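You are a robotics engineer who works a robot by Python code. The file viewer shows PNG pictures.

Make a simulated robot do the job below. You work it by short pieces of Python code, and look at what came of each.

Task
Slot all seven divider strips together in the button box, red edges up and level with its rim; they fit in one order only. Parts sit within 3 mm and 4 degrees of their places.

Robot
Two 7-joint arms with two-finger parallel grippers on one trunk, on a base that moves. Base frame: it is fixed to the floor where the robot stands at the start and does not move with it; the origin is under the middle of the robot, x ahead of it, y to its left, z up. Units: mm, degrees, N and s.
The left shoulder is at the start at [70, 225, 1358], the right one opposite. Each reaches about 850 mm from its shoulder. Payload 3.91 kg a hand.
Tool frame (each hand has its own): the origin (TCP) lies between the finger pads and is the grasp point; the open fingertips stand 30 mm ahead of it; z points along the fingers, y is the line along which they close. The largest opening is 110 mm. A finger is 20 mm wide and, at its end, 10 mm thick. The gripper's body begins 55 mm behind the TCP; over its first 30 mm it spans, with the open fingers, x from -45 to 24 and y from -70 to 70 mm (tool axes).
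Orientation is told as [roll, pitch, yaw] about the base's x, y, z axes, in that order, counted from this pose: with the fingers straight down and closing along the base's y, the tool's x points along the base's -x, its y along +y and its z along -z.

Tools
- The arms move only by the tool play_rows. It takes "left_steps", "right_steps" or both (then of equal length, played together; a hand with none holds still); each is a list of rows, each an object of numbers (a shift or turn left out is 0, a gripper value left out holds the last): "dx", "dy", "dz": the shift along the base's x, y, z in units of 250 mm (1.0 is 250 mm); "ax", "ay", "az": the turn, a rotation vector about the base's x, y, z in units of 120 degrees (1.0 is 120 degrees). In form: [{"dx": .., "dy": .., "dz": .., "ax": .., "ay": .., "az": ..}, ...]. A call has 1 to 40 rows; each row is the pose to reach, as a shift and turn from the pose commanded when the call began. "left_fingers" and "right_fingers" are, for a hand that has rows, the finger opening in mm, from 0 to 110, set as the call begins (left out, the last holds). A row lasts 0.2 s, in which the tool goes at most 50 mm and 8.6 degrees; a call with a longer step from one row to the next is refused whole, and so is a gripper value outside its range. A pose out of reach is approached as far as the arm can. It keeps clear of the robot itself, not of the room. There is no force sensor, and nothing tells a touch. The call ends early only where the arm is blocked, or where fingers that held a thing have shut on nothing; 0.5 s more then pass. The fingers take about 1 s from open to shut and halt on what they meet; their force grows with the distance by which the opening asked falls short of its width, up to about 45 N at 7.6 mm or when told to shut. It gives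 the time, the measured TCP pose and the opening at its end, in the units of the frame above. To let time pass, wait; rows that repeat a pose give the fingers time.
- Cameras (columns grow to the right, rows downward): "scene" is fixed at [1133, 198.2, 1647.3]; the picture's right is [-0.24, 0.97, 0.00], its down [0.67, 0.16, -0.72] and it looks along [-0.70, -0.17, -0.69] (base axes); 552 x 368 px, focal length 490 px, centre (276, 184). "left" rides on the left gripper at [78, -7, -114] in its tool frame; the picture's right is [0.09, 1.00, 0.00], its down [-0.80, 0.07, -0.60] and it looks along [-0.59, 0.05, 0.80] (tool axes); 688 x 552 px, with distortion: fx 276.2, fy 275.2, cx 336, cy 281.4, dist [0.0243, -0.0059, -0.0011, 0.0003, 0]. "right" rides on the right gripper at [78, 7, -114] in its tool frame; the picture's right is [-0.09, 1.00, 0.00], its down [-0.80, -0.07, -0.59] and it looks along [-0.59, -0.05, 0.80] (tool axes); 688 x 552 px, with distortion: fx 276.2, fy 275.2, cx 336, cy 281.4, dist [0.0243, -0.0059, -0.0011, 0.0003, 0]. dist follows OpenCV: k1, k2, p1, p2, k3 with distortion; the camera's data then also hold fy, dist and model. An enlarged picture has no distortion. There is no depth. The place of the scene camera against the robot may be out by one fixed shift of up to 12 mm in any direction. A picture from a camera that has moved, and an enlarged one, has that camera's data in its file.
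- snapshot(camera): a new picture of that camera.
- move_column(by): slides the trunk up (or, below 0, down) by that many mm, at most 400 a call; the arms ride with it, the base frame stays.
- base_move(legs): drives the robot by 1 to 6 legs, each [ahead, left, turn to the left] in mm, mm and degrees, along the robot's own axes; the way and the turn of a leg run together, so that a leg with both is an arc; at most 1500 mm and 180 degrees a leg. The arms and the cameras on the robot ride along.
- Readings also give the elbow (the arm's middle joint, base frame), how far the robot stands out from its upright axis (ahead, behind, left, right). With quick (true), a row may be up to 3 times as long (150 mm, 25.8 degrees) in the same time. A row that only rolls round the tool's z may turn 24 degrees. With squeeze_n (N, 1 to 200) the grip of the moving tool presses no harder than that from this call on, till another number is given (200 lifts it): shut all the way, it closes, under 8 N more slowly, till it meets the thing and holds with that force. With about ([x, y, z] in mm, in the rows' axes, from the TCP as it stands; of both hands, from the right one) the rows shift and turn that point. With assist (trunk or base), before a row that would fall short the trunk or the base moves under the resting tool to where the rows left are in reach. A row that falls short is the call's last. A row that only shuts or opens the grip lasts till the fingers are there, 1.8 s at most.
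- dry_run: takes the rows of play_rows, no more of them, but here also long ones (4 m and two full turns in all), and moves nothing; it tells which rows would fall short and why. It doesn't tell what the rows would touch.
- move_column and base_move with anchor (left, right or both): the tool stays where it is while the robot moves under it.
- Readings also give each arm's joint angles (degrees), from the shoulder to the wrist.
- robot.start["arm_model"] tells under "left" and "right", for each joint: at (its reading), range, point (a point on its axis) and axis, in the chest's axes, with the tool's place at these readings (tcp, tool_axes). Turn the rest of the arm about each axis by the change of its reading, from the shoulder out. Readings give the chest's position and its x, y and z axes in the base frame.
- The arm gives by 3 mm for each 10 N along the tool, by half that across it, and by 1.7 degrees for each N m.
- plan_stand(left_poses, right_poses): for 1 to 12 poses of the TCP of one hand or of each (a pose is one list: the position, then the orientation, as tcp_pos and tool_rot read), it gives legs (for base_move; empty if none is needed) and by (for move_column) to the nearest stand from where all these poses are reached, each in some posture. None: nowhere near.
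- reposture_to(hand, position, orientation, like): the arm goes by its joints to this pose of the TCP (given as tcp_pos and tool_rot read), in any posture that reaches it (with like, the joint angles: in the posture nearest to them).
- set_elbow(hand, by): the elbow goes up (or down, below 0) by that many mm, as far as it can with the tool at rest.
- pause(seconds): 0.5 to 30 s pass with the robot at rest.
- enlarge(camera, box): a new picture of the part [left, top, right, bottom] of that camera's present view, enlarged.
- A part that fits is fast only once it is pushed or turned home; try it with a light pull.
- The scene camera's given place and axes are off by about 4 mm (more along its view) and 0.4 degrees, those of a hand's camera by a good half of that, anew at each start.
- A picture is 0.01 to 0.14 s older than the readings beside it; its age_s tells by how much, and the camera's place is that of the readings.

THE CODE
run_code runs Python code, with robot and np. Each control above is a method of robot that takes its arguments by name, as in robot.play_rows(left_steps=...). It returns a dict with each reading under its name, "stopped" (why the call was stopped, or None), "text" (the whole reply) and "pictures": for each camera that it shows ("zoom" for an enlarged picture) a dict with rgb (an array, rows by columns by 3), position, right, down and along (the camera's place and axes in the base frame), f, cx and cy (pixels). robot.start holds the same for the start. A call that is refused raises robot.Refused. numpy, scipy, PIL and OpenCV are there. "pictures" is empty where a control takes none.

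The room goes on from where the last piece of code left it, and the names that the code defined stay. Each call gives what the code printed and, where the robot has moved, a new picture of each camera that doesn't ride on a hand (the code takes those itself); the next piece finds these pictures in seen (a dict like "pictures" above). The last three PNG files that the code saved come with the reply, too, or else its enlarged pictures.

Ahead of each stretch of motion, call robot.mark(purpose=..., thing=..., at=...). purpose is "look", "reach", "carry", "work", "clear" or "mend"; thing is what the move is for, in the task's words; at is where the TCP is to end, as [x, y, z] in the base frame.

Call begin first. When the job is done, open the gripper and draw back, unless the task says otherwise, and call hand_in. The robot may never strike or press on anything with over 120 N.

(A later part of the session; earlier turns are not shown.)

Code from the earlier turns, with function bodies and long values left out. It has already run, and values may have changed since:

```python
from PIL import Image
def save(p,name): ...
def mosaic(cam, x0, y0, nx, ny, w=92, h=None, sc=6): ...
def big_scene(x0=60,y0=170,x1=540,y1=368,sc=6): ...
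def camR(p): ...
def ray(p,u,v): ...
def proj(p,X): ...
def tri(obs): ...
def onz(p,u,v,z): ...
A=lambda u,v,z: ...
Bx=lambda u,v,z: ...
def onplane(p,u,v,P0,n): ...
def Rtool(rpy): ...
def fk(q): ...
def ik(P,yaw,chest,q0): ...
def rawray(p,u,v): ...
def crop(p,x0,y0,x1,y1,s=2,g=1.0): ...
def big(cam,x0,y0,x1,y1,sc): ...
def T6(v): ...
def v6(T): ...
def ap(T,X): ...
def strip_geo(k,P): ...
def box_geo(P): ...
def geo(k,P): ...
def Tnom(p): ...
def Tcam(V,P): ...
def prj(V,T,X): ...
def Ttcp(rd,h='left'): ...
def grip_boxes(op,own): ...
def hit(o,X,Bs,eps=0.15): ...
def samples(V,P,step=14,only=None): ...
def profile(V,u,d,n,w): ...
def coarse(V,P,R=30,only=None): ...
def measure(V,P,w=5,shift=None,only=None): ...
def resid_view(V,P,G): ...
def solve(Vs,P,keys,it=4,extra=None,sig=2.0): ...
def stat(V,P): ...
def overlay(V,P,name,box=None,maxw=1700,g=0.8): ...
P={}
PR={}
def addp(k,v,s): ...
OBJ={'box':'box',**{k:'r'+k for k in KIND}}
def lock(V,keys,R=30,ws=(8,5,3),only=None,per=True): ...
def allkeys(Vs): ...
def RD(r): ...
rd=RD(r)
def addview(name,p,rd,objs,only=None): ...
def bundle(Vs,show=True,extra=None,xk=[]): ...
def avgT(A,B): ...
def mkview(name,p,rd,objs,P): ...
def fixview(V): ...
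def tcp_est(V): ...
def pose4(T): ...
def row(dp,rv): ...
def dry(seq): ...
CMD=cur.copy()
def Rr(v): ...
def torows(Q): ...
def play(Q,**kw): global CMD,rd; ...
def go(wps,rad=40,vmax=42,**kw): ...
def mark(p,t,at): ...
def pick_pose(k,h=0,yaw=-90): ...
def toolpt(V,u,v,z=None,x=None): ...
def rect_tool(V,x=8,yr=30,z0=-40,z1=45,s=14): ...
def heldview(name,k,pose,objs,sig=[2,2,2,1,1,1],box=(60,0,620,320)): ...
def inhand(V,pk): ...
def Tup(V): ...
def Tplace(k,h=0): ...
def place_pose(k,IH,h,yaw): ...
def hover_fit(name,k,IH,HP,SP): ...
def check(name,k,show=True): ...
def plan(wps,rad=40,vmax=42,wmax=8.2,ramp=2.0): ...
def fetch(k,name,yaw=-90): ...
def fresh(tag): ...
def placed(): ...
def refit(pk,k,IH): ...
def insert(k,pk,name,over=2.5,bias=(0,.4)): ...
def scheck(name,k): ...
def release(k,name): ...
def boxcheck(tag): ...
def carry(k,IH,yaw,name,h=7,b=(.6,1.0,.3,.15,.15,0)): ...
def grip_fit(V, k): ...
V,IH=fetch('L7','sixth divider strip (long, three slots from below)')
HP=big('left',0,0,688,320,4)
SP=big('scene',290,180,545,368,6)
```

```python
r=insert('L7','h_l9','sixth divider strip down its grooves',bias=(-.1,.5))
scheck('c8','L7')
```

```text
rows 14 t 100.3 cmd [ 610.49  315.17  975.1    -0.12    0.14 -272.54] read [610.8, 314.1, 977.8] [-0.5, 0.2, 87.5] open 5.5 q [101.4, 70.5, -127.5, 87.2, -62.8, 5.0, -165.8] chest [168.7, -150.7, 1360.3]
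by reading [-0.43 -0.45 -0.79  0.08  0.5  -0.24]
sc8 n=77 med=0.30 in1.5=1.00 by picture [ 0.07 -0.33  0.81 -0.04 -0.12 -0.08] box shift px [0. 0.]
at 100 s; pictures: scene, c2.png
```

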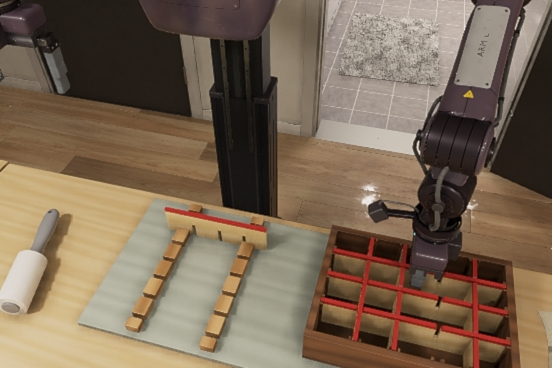

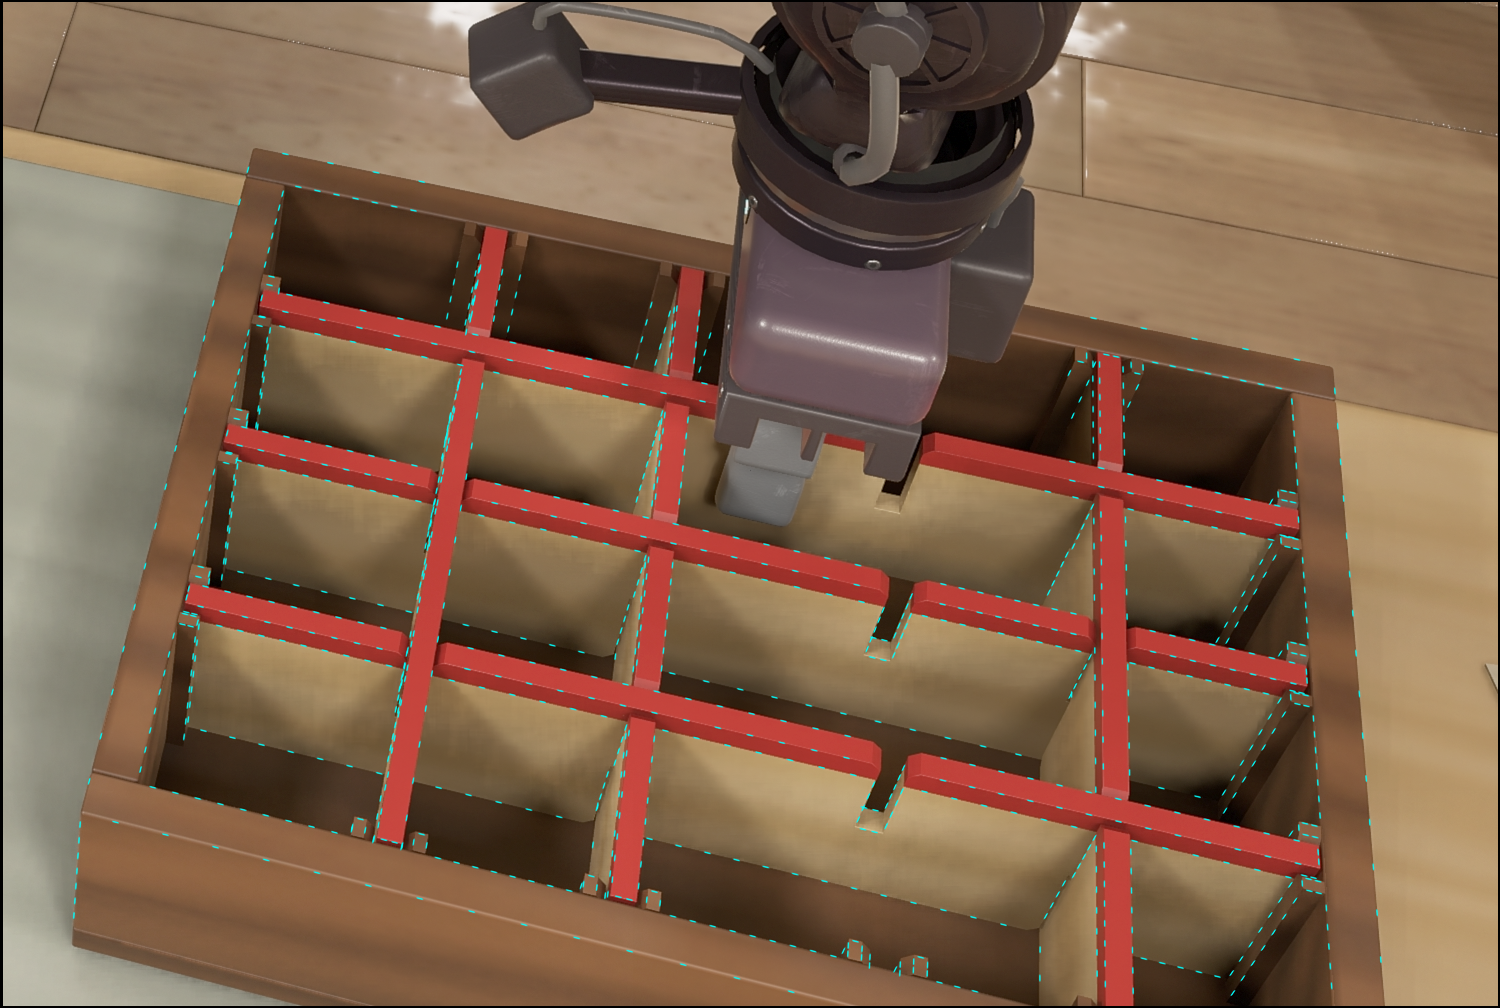

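```python
release('L7','sixth divider strip')
V,IH=fetch('S2','last divider strip (short, three slots from below)',yaw=-270)
W=boxcheck('e')
```

```text
rows 1 t 101.4 cmd [ 610.49  315.17  977.1    -0.12    0.14 -272.54] read [610.6, 313.9, 978.0] [-0.4, 0.2, 87.5] open 26.4 q [101.3, 70.7, -127.5, 87.4, -62.8, 4.9, -165.7] chest [168.3, -149.4, 1358.9]
rows 17 t 105.8 cmd [ 571.45  -68.11  965.55    0.2     0.1  -272.25] read [571.4, -69.5, 966.9] [0.1, 0.0, 87.5] open 26.4 q [93.7, 23.8, -119.4, 105.4, -62.2, -4.0, -102.6] chest [169.9, -152.0, 1357.5]
rows 1 t 107.4 cmd [ 571.45  -68.11  965.55    0.2     0.1  -272.25] read [571.9, -69.6, 967.4] [0.2, -0.1, 87.5] open 4.9 q [93.7, 23.7, -119.3, 105.3, -62.4, -3.8, -102.6] chest [170.0, -152.4, 1357.5]
gS2 n=63 med=0.40 in1.5=0.84 in hand [ 14.26  -0.21   7.16  -0.13   0.07 -89.86]
sbe n=1235 med=0.28 in1.5=0.94
S3 [ 0.23 -0.01  0.54  0.04 -0.18  0.13]
L6 [ 0.03  0.17  0.31  0.06 -0.02 -0.1 ]
S1 [-0.12  0.06  0.48 -0.03  0.12  0.1 ]
L5 [-0.24  0.01  0.53  0.07  0.03  0.02]
S4 [ 0.16  0.02  0.54  0.05 -0.1   0.05]
L7 [-0.01 -0.35  0.35 -0.02 -0.14 -0.07]
at 107 s; pictures: scene, c0.png, c2.png
```

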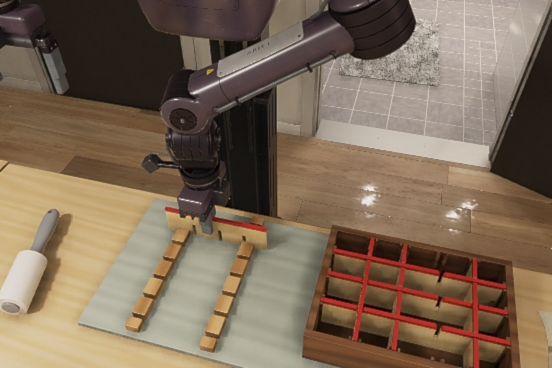

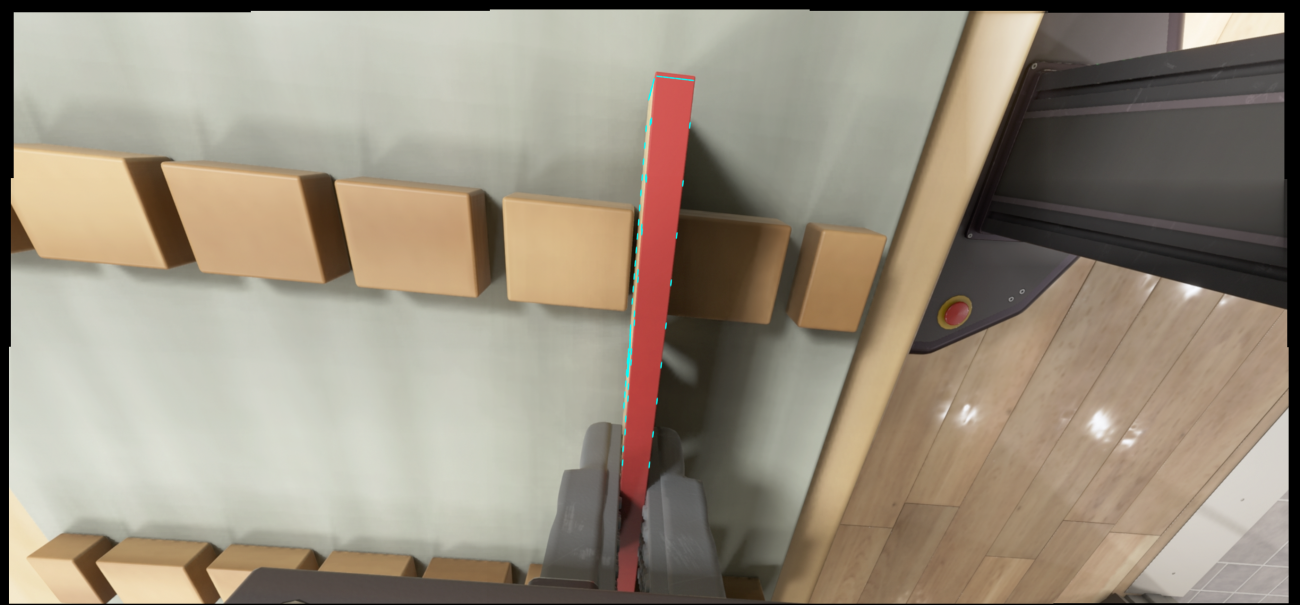

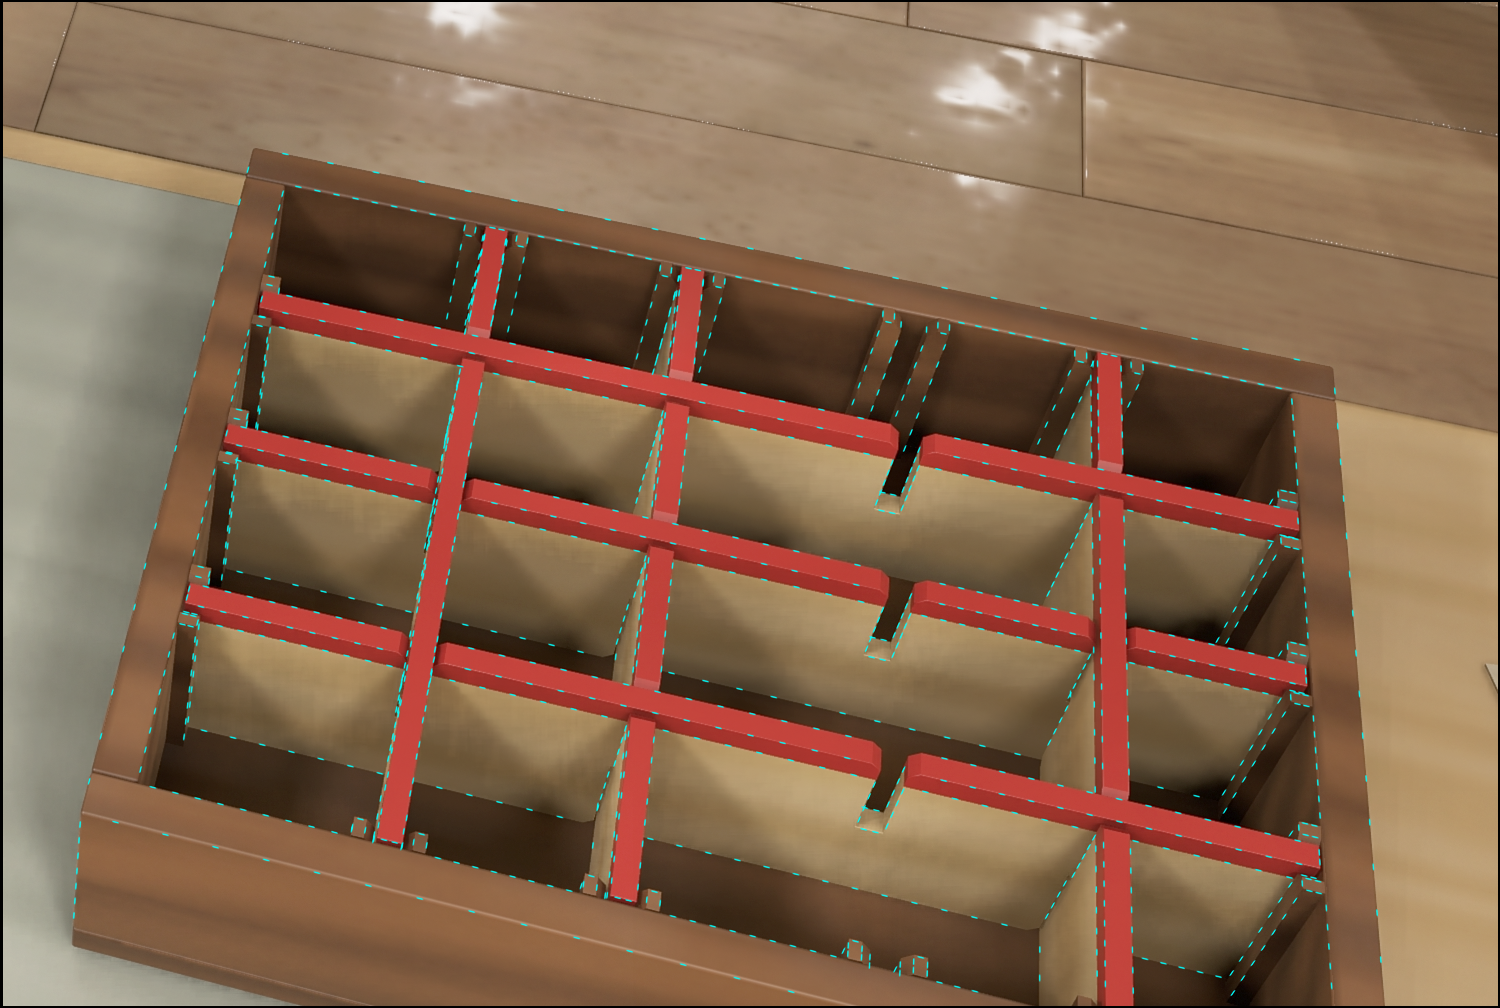

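```python
IH=T6([13.9,-.1,6.9,-.15,0,-90])
r=carry('S2',IH,-180,'last divider strip into the button box',b=(1.0,1.0,.2,.1,.15,0))
HP=big('left',0,0,688,320,4);SP=big('scene',290,180,545,368,6)
V,IH2=hover_fit('l10','S2',IH,HP,SP);placed();IH2=refit('h_l10','S2',IH)
```

```text
rows 17 t 111.9 cmd [ 682.76  346.71 1045.34    0.1    -0.01 -182.23] read [685.1, 344.4, 1046.8] [0.1, -0.4, 177.8] open 5.0 q [104.2, 58.5, -124.3, 66.3, -72.6, 15.6, -84.1] chest [168.8, -150.4, 1356.7]
shift {'box': array([-1., -5.]), 'S3': array([ 1., -6.]), 'L6': array([-1., -4.]), 'S1': array([ 0., -4.]), 'L5': array([ 0., -4.]), 'S4': array([ 1., -6.]), 'L7': array([-1., -3.])}
l10 n=1208 med=0.48 in1.5=0.86
own pose shift [-0.2   0.3   0.17 -0.09  0.06  0.03]
l10 n=1285 med=0.38 in1.5=0.91 sl10 n=905 med=0.26 in1.5=0.92
box [666.48 306.29 985.19   0.01   0.01  -2.25] [0.13 0.13 0.25 0.02 0.02 0.04]
h_l10 [ 670.33  345.65 1053.93   -0.04    0.16   87.82] [0.16 0.17 0.74 0.43 0.08 0.09]
c_left [ 1.01  1.56  1.25 -0.06  0.02 -0.17] [0.21 0.26 0.28 0.03 0.04 0.04]
n_l10 [-0.03  0.23  0.29 -0.05  0.06  0.02] [0.27 0.26 0.23 0.04 0.04 0.03]
tcp [ 684.08  344.69 1046.23    0.13   -0.35  177.85] cmd [ 682.76  346.71 1045.34    0.1    -0.01 -182.23]
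in hand [ 13.82  -0.42   7.61  -0.39   0.02 -90.03]
strip vs place (across, along, up, tilt, lean, yaw) [-0.51 -2.28 68.73 -0.05  0.17  0.08]
S3 [ 0.26  0.06  0.25 -0.02 -0.03  0.14]
L6 [ 0.05 -0.17  0.27  0.15 -0.06 -0.05]
S1 [-0.2  -0.08  0.12  0.03 -0.    0.11]
L5 [-0.42  0.02  0.24 -0.01  0.07  0.07]
S4 [ 0.19  0.02  0.25 -0.   -0.02  0.07]
L7 [ 0.06 -0.45  0.19  0.03 -0.21 -0.04]
strip vs place [-0.55 -2.35 68.33  0.18  0.13  0.08]
at 112 s; pictures: scene, c1.png, c2.png
```

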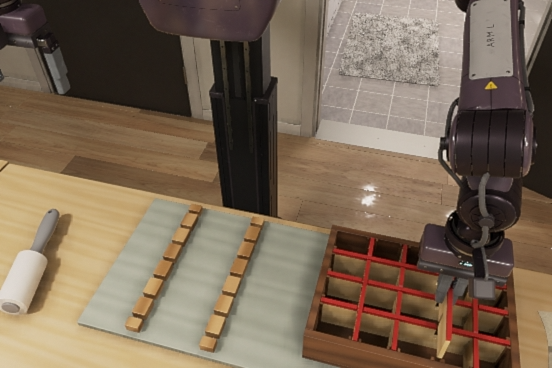

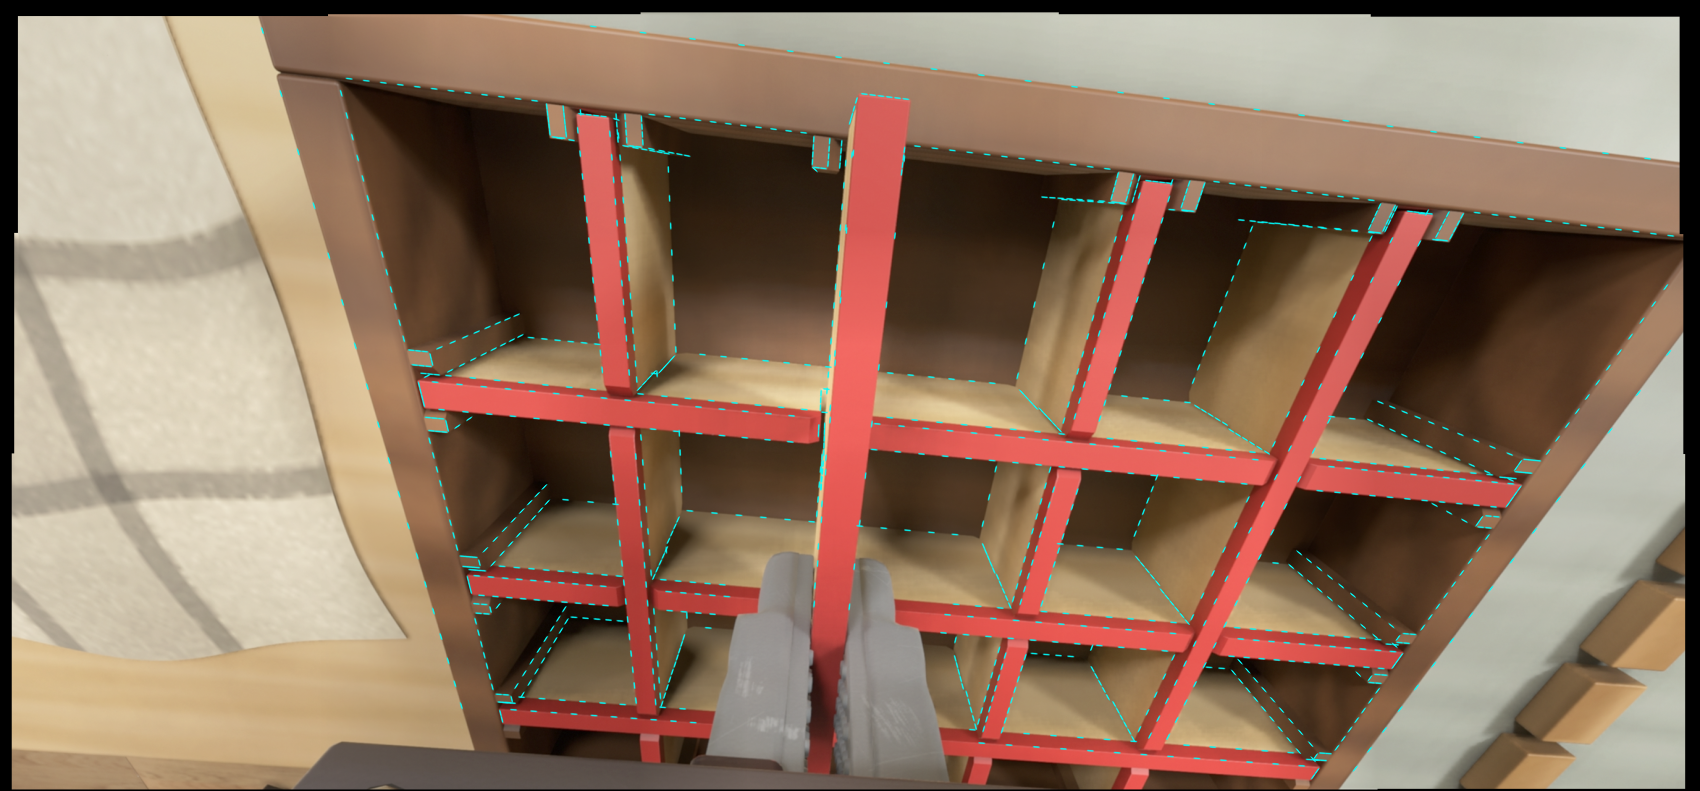

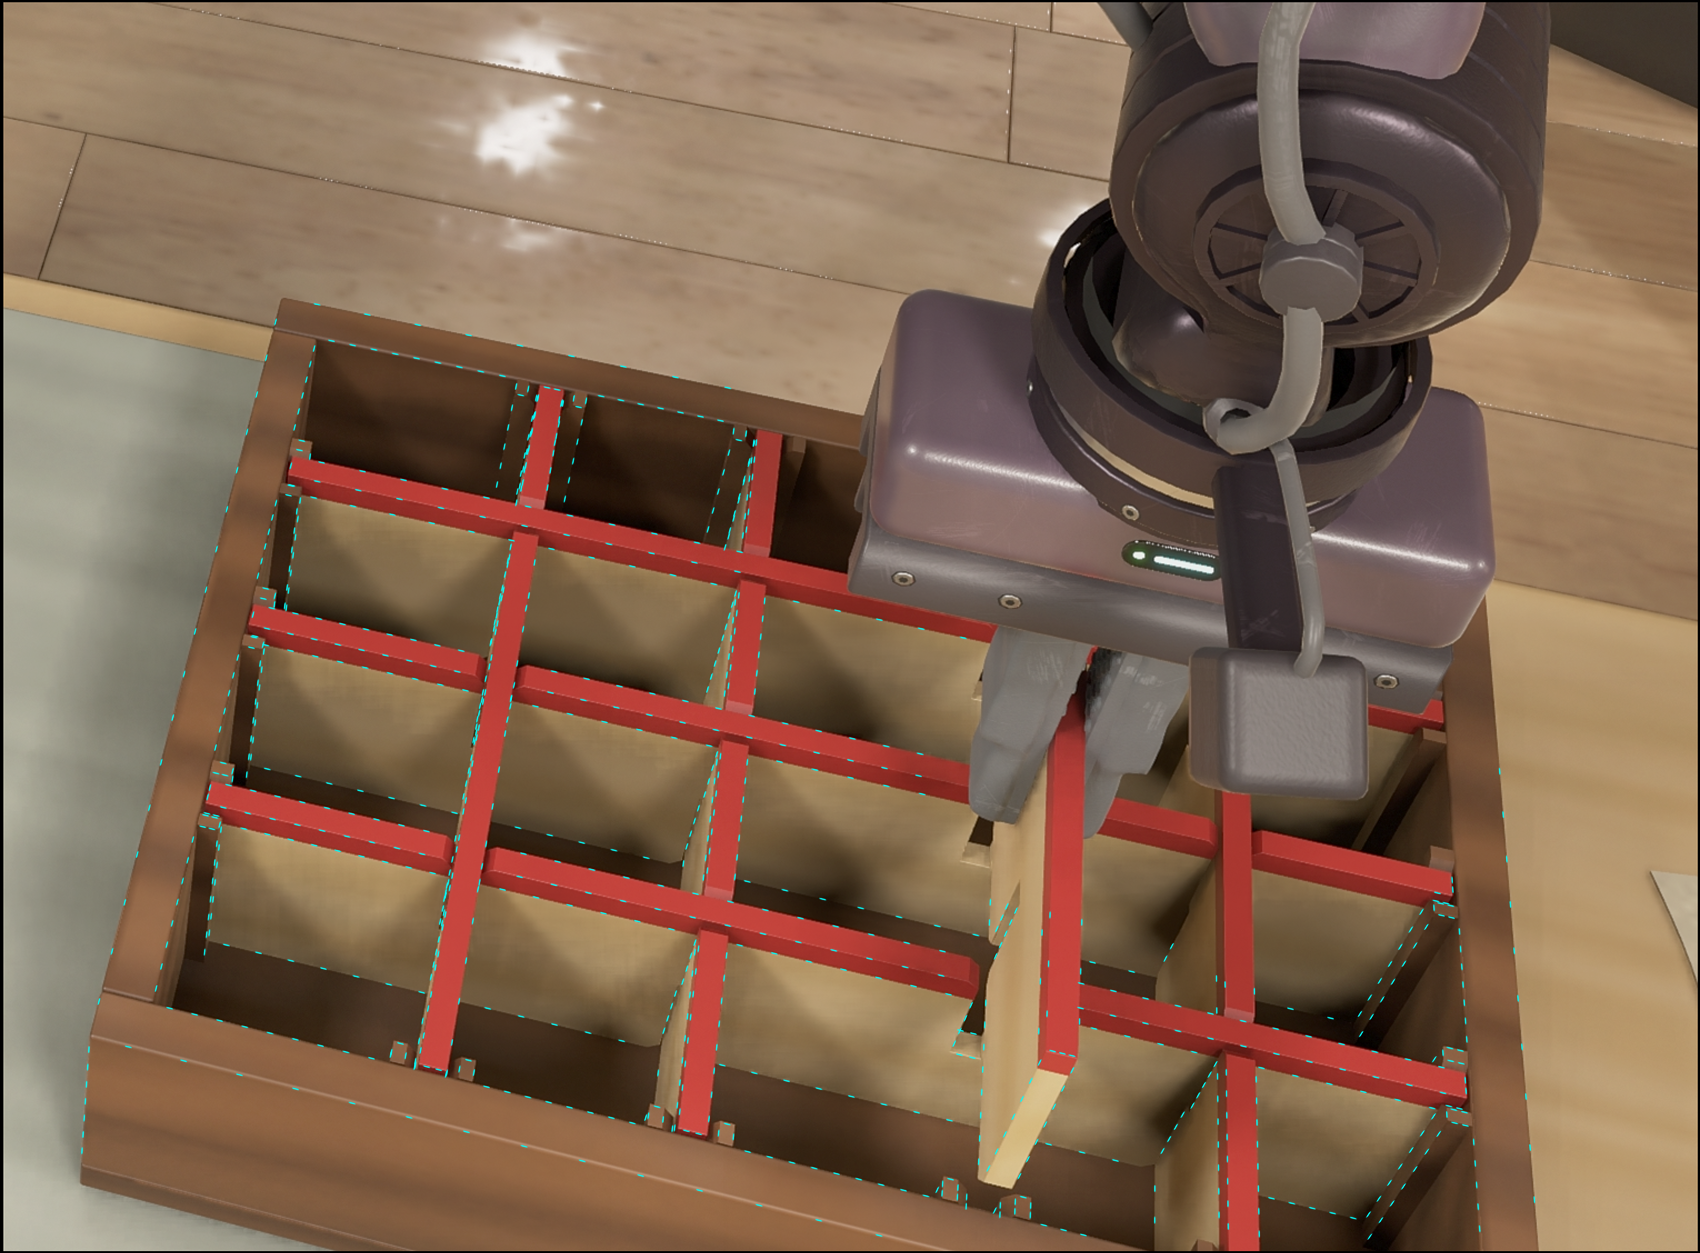

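```python
print(rd['right_tcp_pos'],rd['robot x, y, heading'],rd['chest axes'])
r=insert('S2','h_l10','last divider strip down its grooves',bias=(.3,.1))
scheck('c9','S2')
```

```text
[561.6, -347.6, 1236.4] [162.7, -151.6, -0.1] [[1.0, -0.0014, -0.0039], [0.0014, 1.0, -0.001], [0.0039, 0.001, 1.0]]
rows 14 t 115.0 cmd [ 680.74  347.45  974.55   -0.03    0.17 -182.31] read [682.8, 346.6, 978.2] [0.0, 0.0, 177.8] open 5.0 q [94.2, 56.6, -123.9, 62.8, -63.4, 15.5, -83.0] chest [169.4, -151.4, 1357.6]
by reading [ 1.29 -0.97  0.22 -0.17 -0.01  0.04]
sc9 n=13 med=0.07 in1.5=1.00 by picture [ 0.25 -0.02  0.91 -0.25 -0.07  0.12] box shift px [0. 0.]
at 115 s; pictures: scene, c2.png
```

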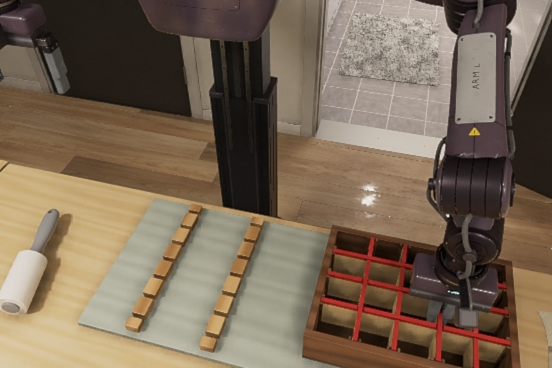

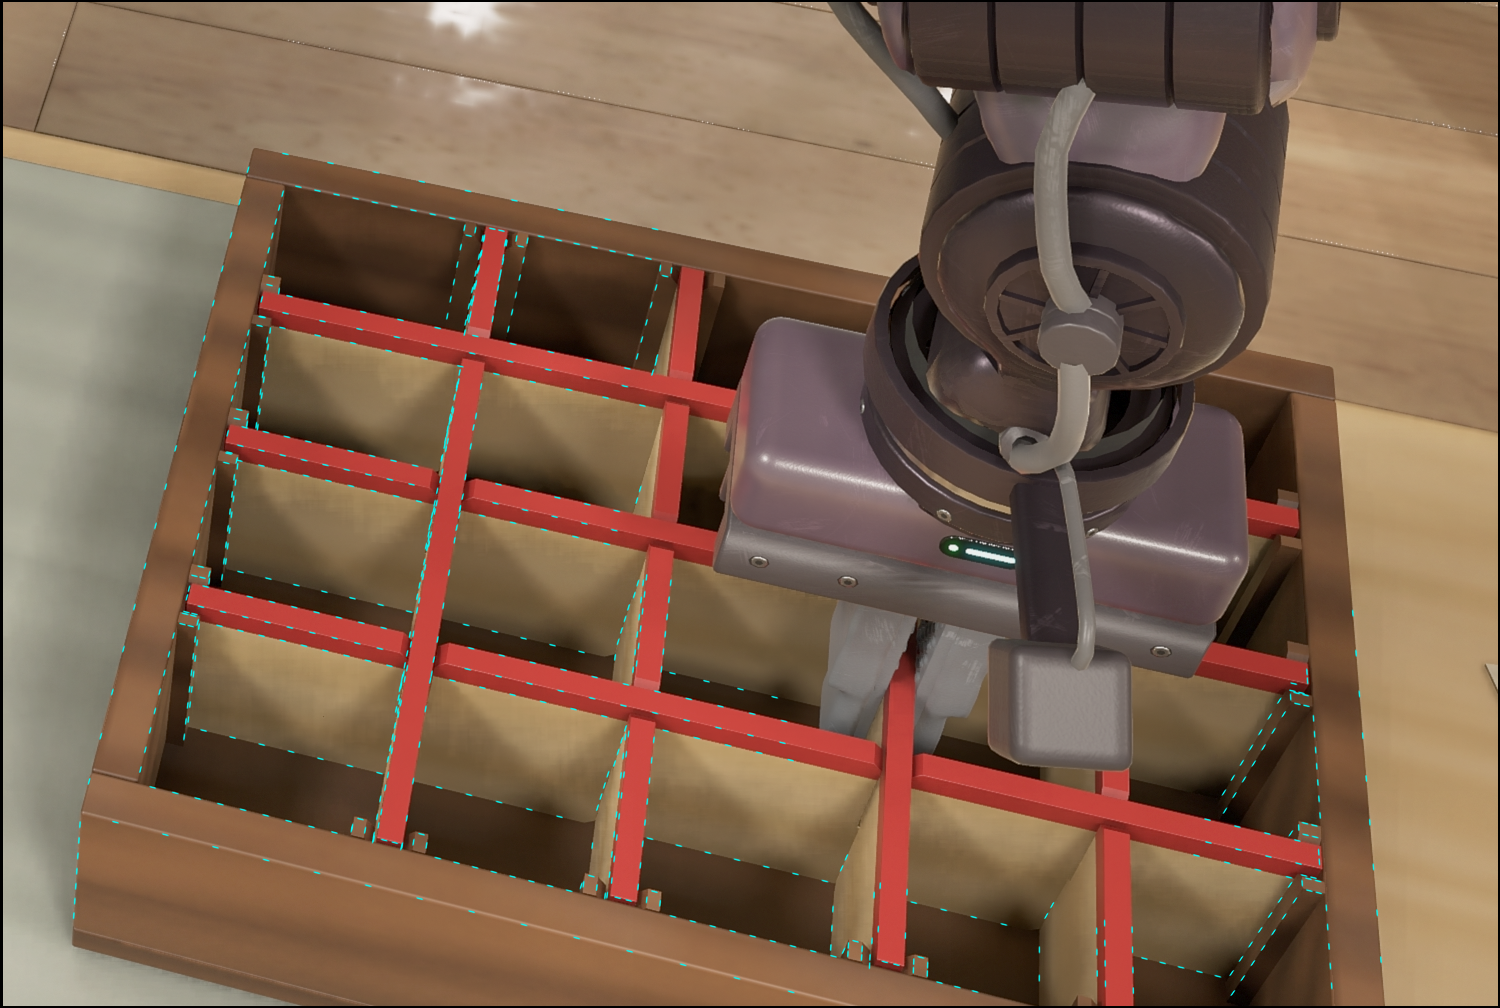

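```python
release('S2','last divider strip')
a=CMD.copy();a[2]=1075;b=CMD.copy();b[:3]=[600,305,1130]
Q=plan([a,b],45);t=robot.dry_run(left_steps=torows(Q))['text'];print(t);assert 'every row' in t
mark('clear','button box',b);play(Q)
fresh('f');o=dict(OBJ)
for k,pk in o.items():
    if k!='box': PR[pk][1][:]=[3,3,3,2,2,2]
W=mkview('sfin',big('scene',290,200,545,368,6),rd,o,P);V=addview('lfin',big('left',0,0,688,320,4),rd,o)
for w in(8,5,3):
    for X in(V,W): measure(X,P,w)
    SD=solve([V,W],P,[v for v in o.values() if v!='box']+['n_lfin'],it=5)
print(stat(V,P),stat(W,P),'box shift px',coarse(W,P,10,only=['box']));placed()
Image.fromarray(V['rgb']).resize((1376,640)).save('c1.png');save(W,'c2.png')
```

```text
rows 1 t 115.8 cmd [ 680.74  347.45  976.55   -0.03    0.17 -182.31] read [681.6, 347.3, 977.3] [0.1, -0.1, 177.8] open 26.4 q [94.3, 56.7, -123.9, 63.0, -63.5, 15.4, -83.0] chest [170.3, -149.6, 1357.4]
every row is in reach
rows 8 t 117.7 cmd [ 600.    305.   1130.     -0.03    0.17 -182.31] read [602.4, 303.4, 1129.9] [0.0, 0.2, 177.6] open 26.4 q [135.4, 73.2, -138.4, 96.7, -84.1, 11.1, -73.4] chest [167.1, -150.0, 1357.9]
lfin n=1201 med=0.56 in1.5=0.78
own pose shift [ 0.84  0.27 -0.12  0.02 -0.12  0.01]
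lfin n=1208 med=0.29 in1.5=0.92 sfin n=1254 med=0.26 in1.5=0.93 box shift px [0. 0.]
S3 [ 0.22 -0.13  0.85  0.16 -0.01  0.17]
L6 [ 0.46 -0.46  0.18  0.05 -0.07  0.07]
S1 [-0.24 -0.12  0.11 -0.25  0.07  0.15]
L5 [-0.38  0.47  0.34 -0.05  0.04  0.09]
S4 [0.19 0.03 0.65 0.17 0.02 0.07]
L7 [ 0.39 -0.49  0.23  0.05 -0.28  0.13]
S2 [ 0.59  0.31  0.75 -0.01  0.01 -0.02]
at 118 s; pictures: scene, c1.png, c2.png
```

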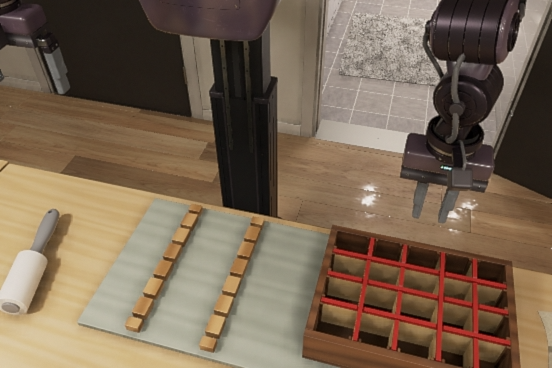

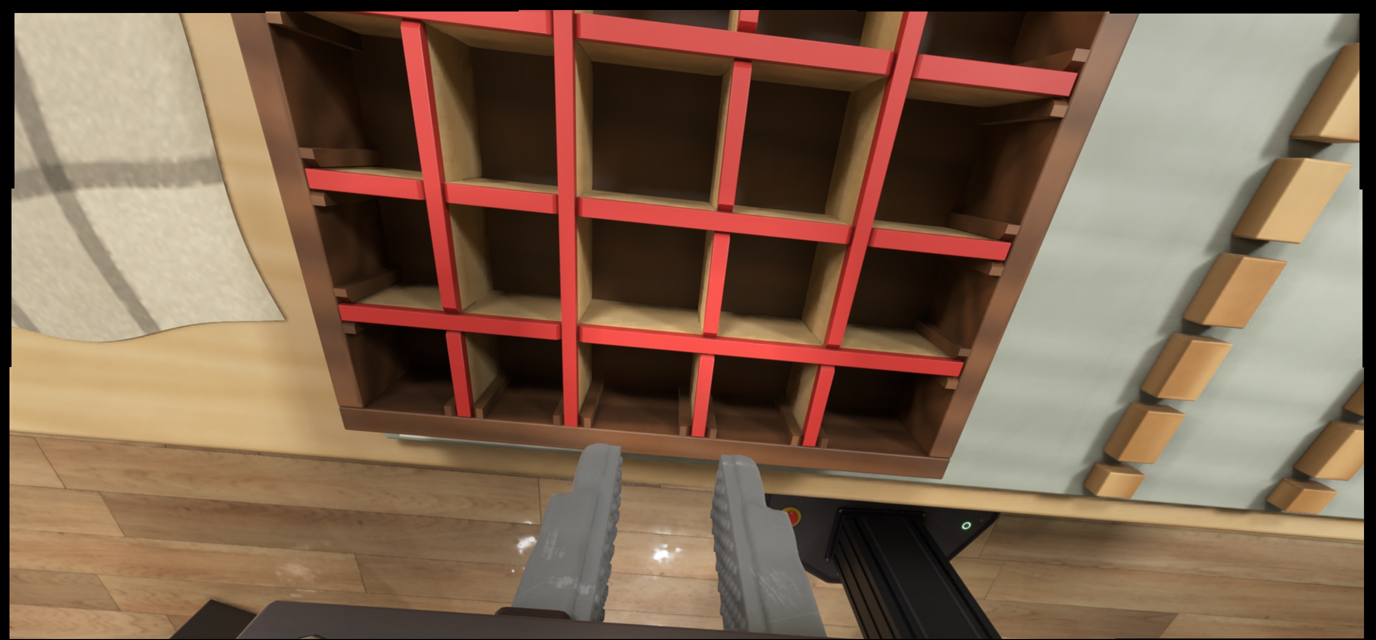

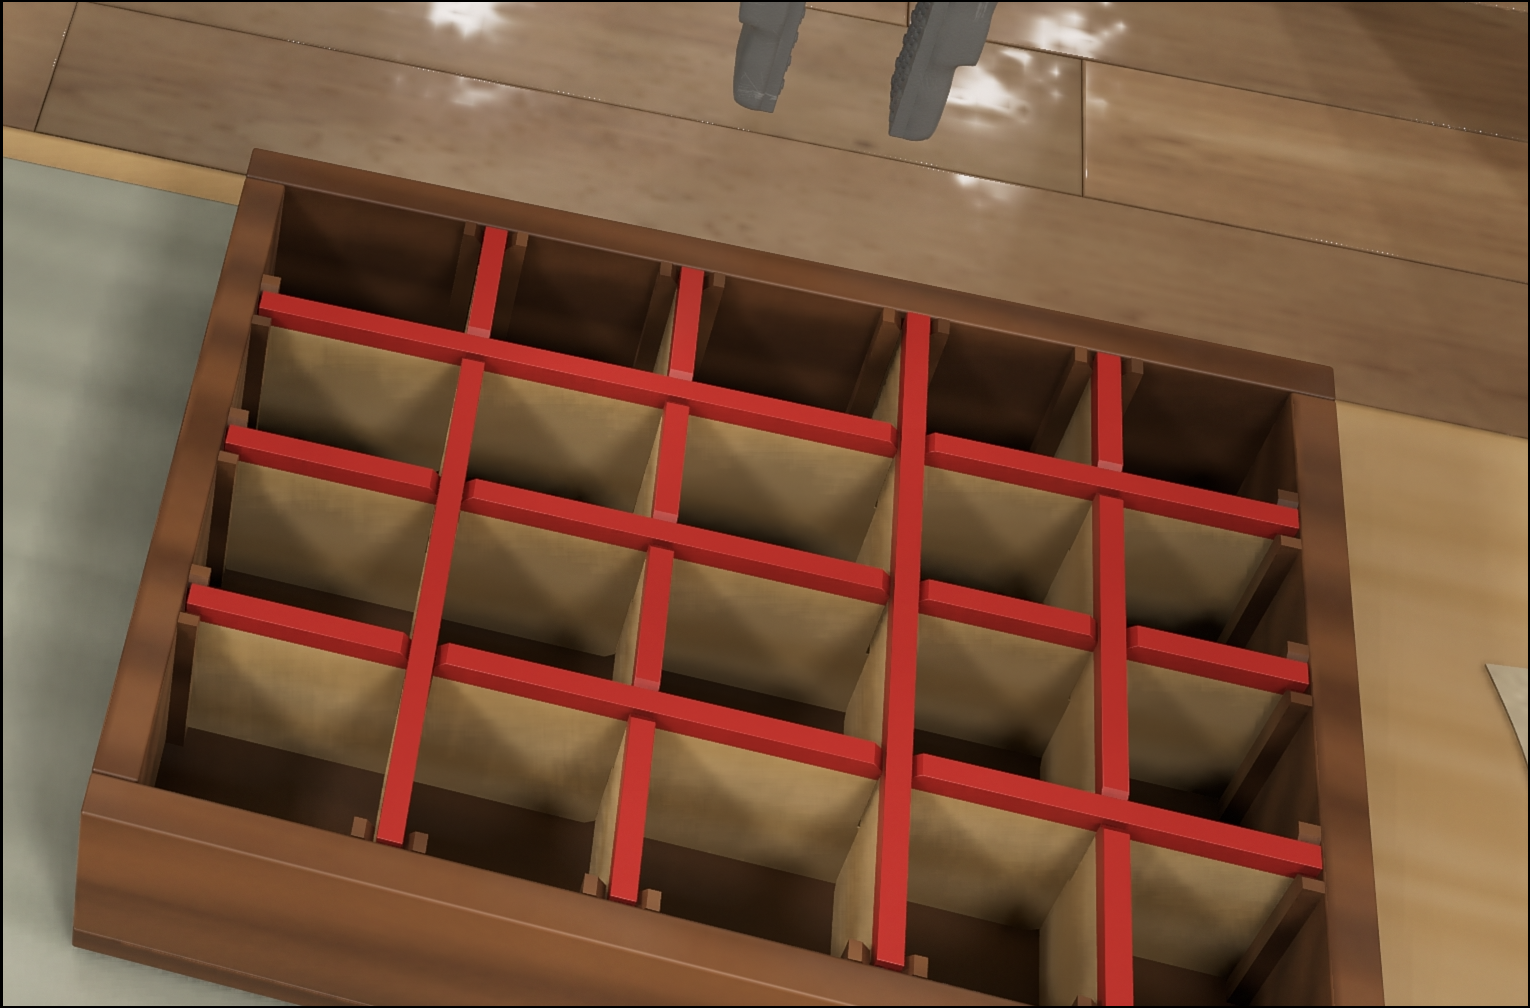

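Request:
hand_in()

```text
Handed in.
```

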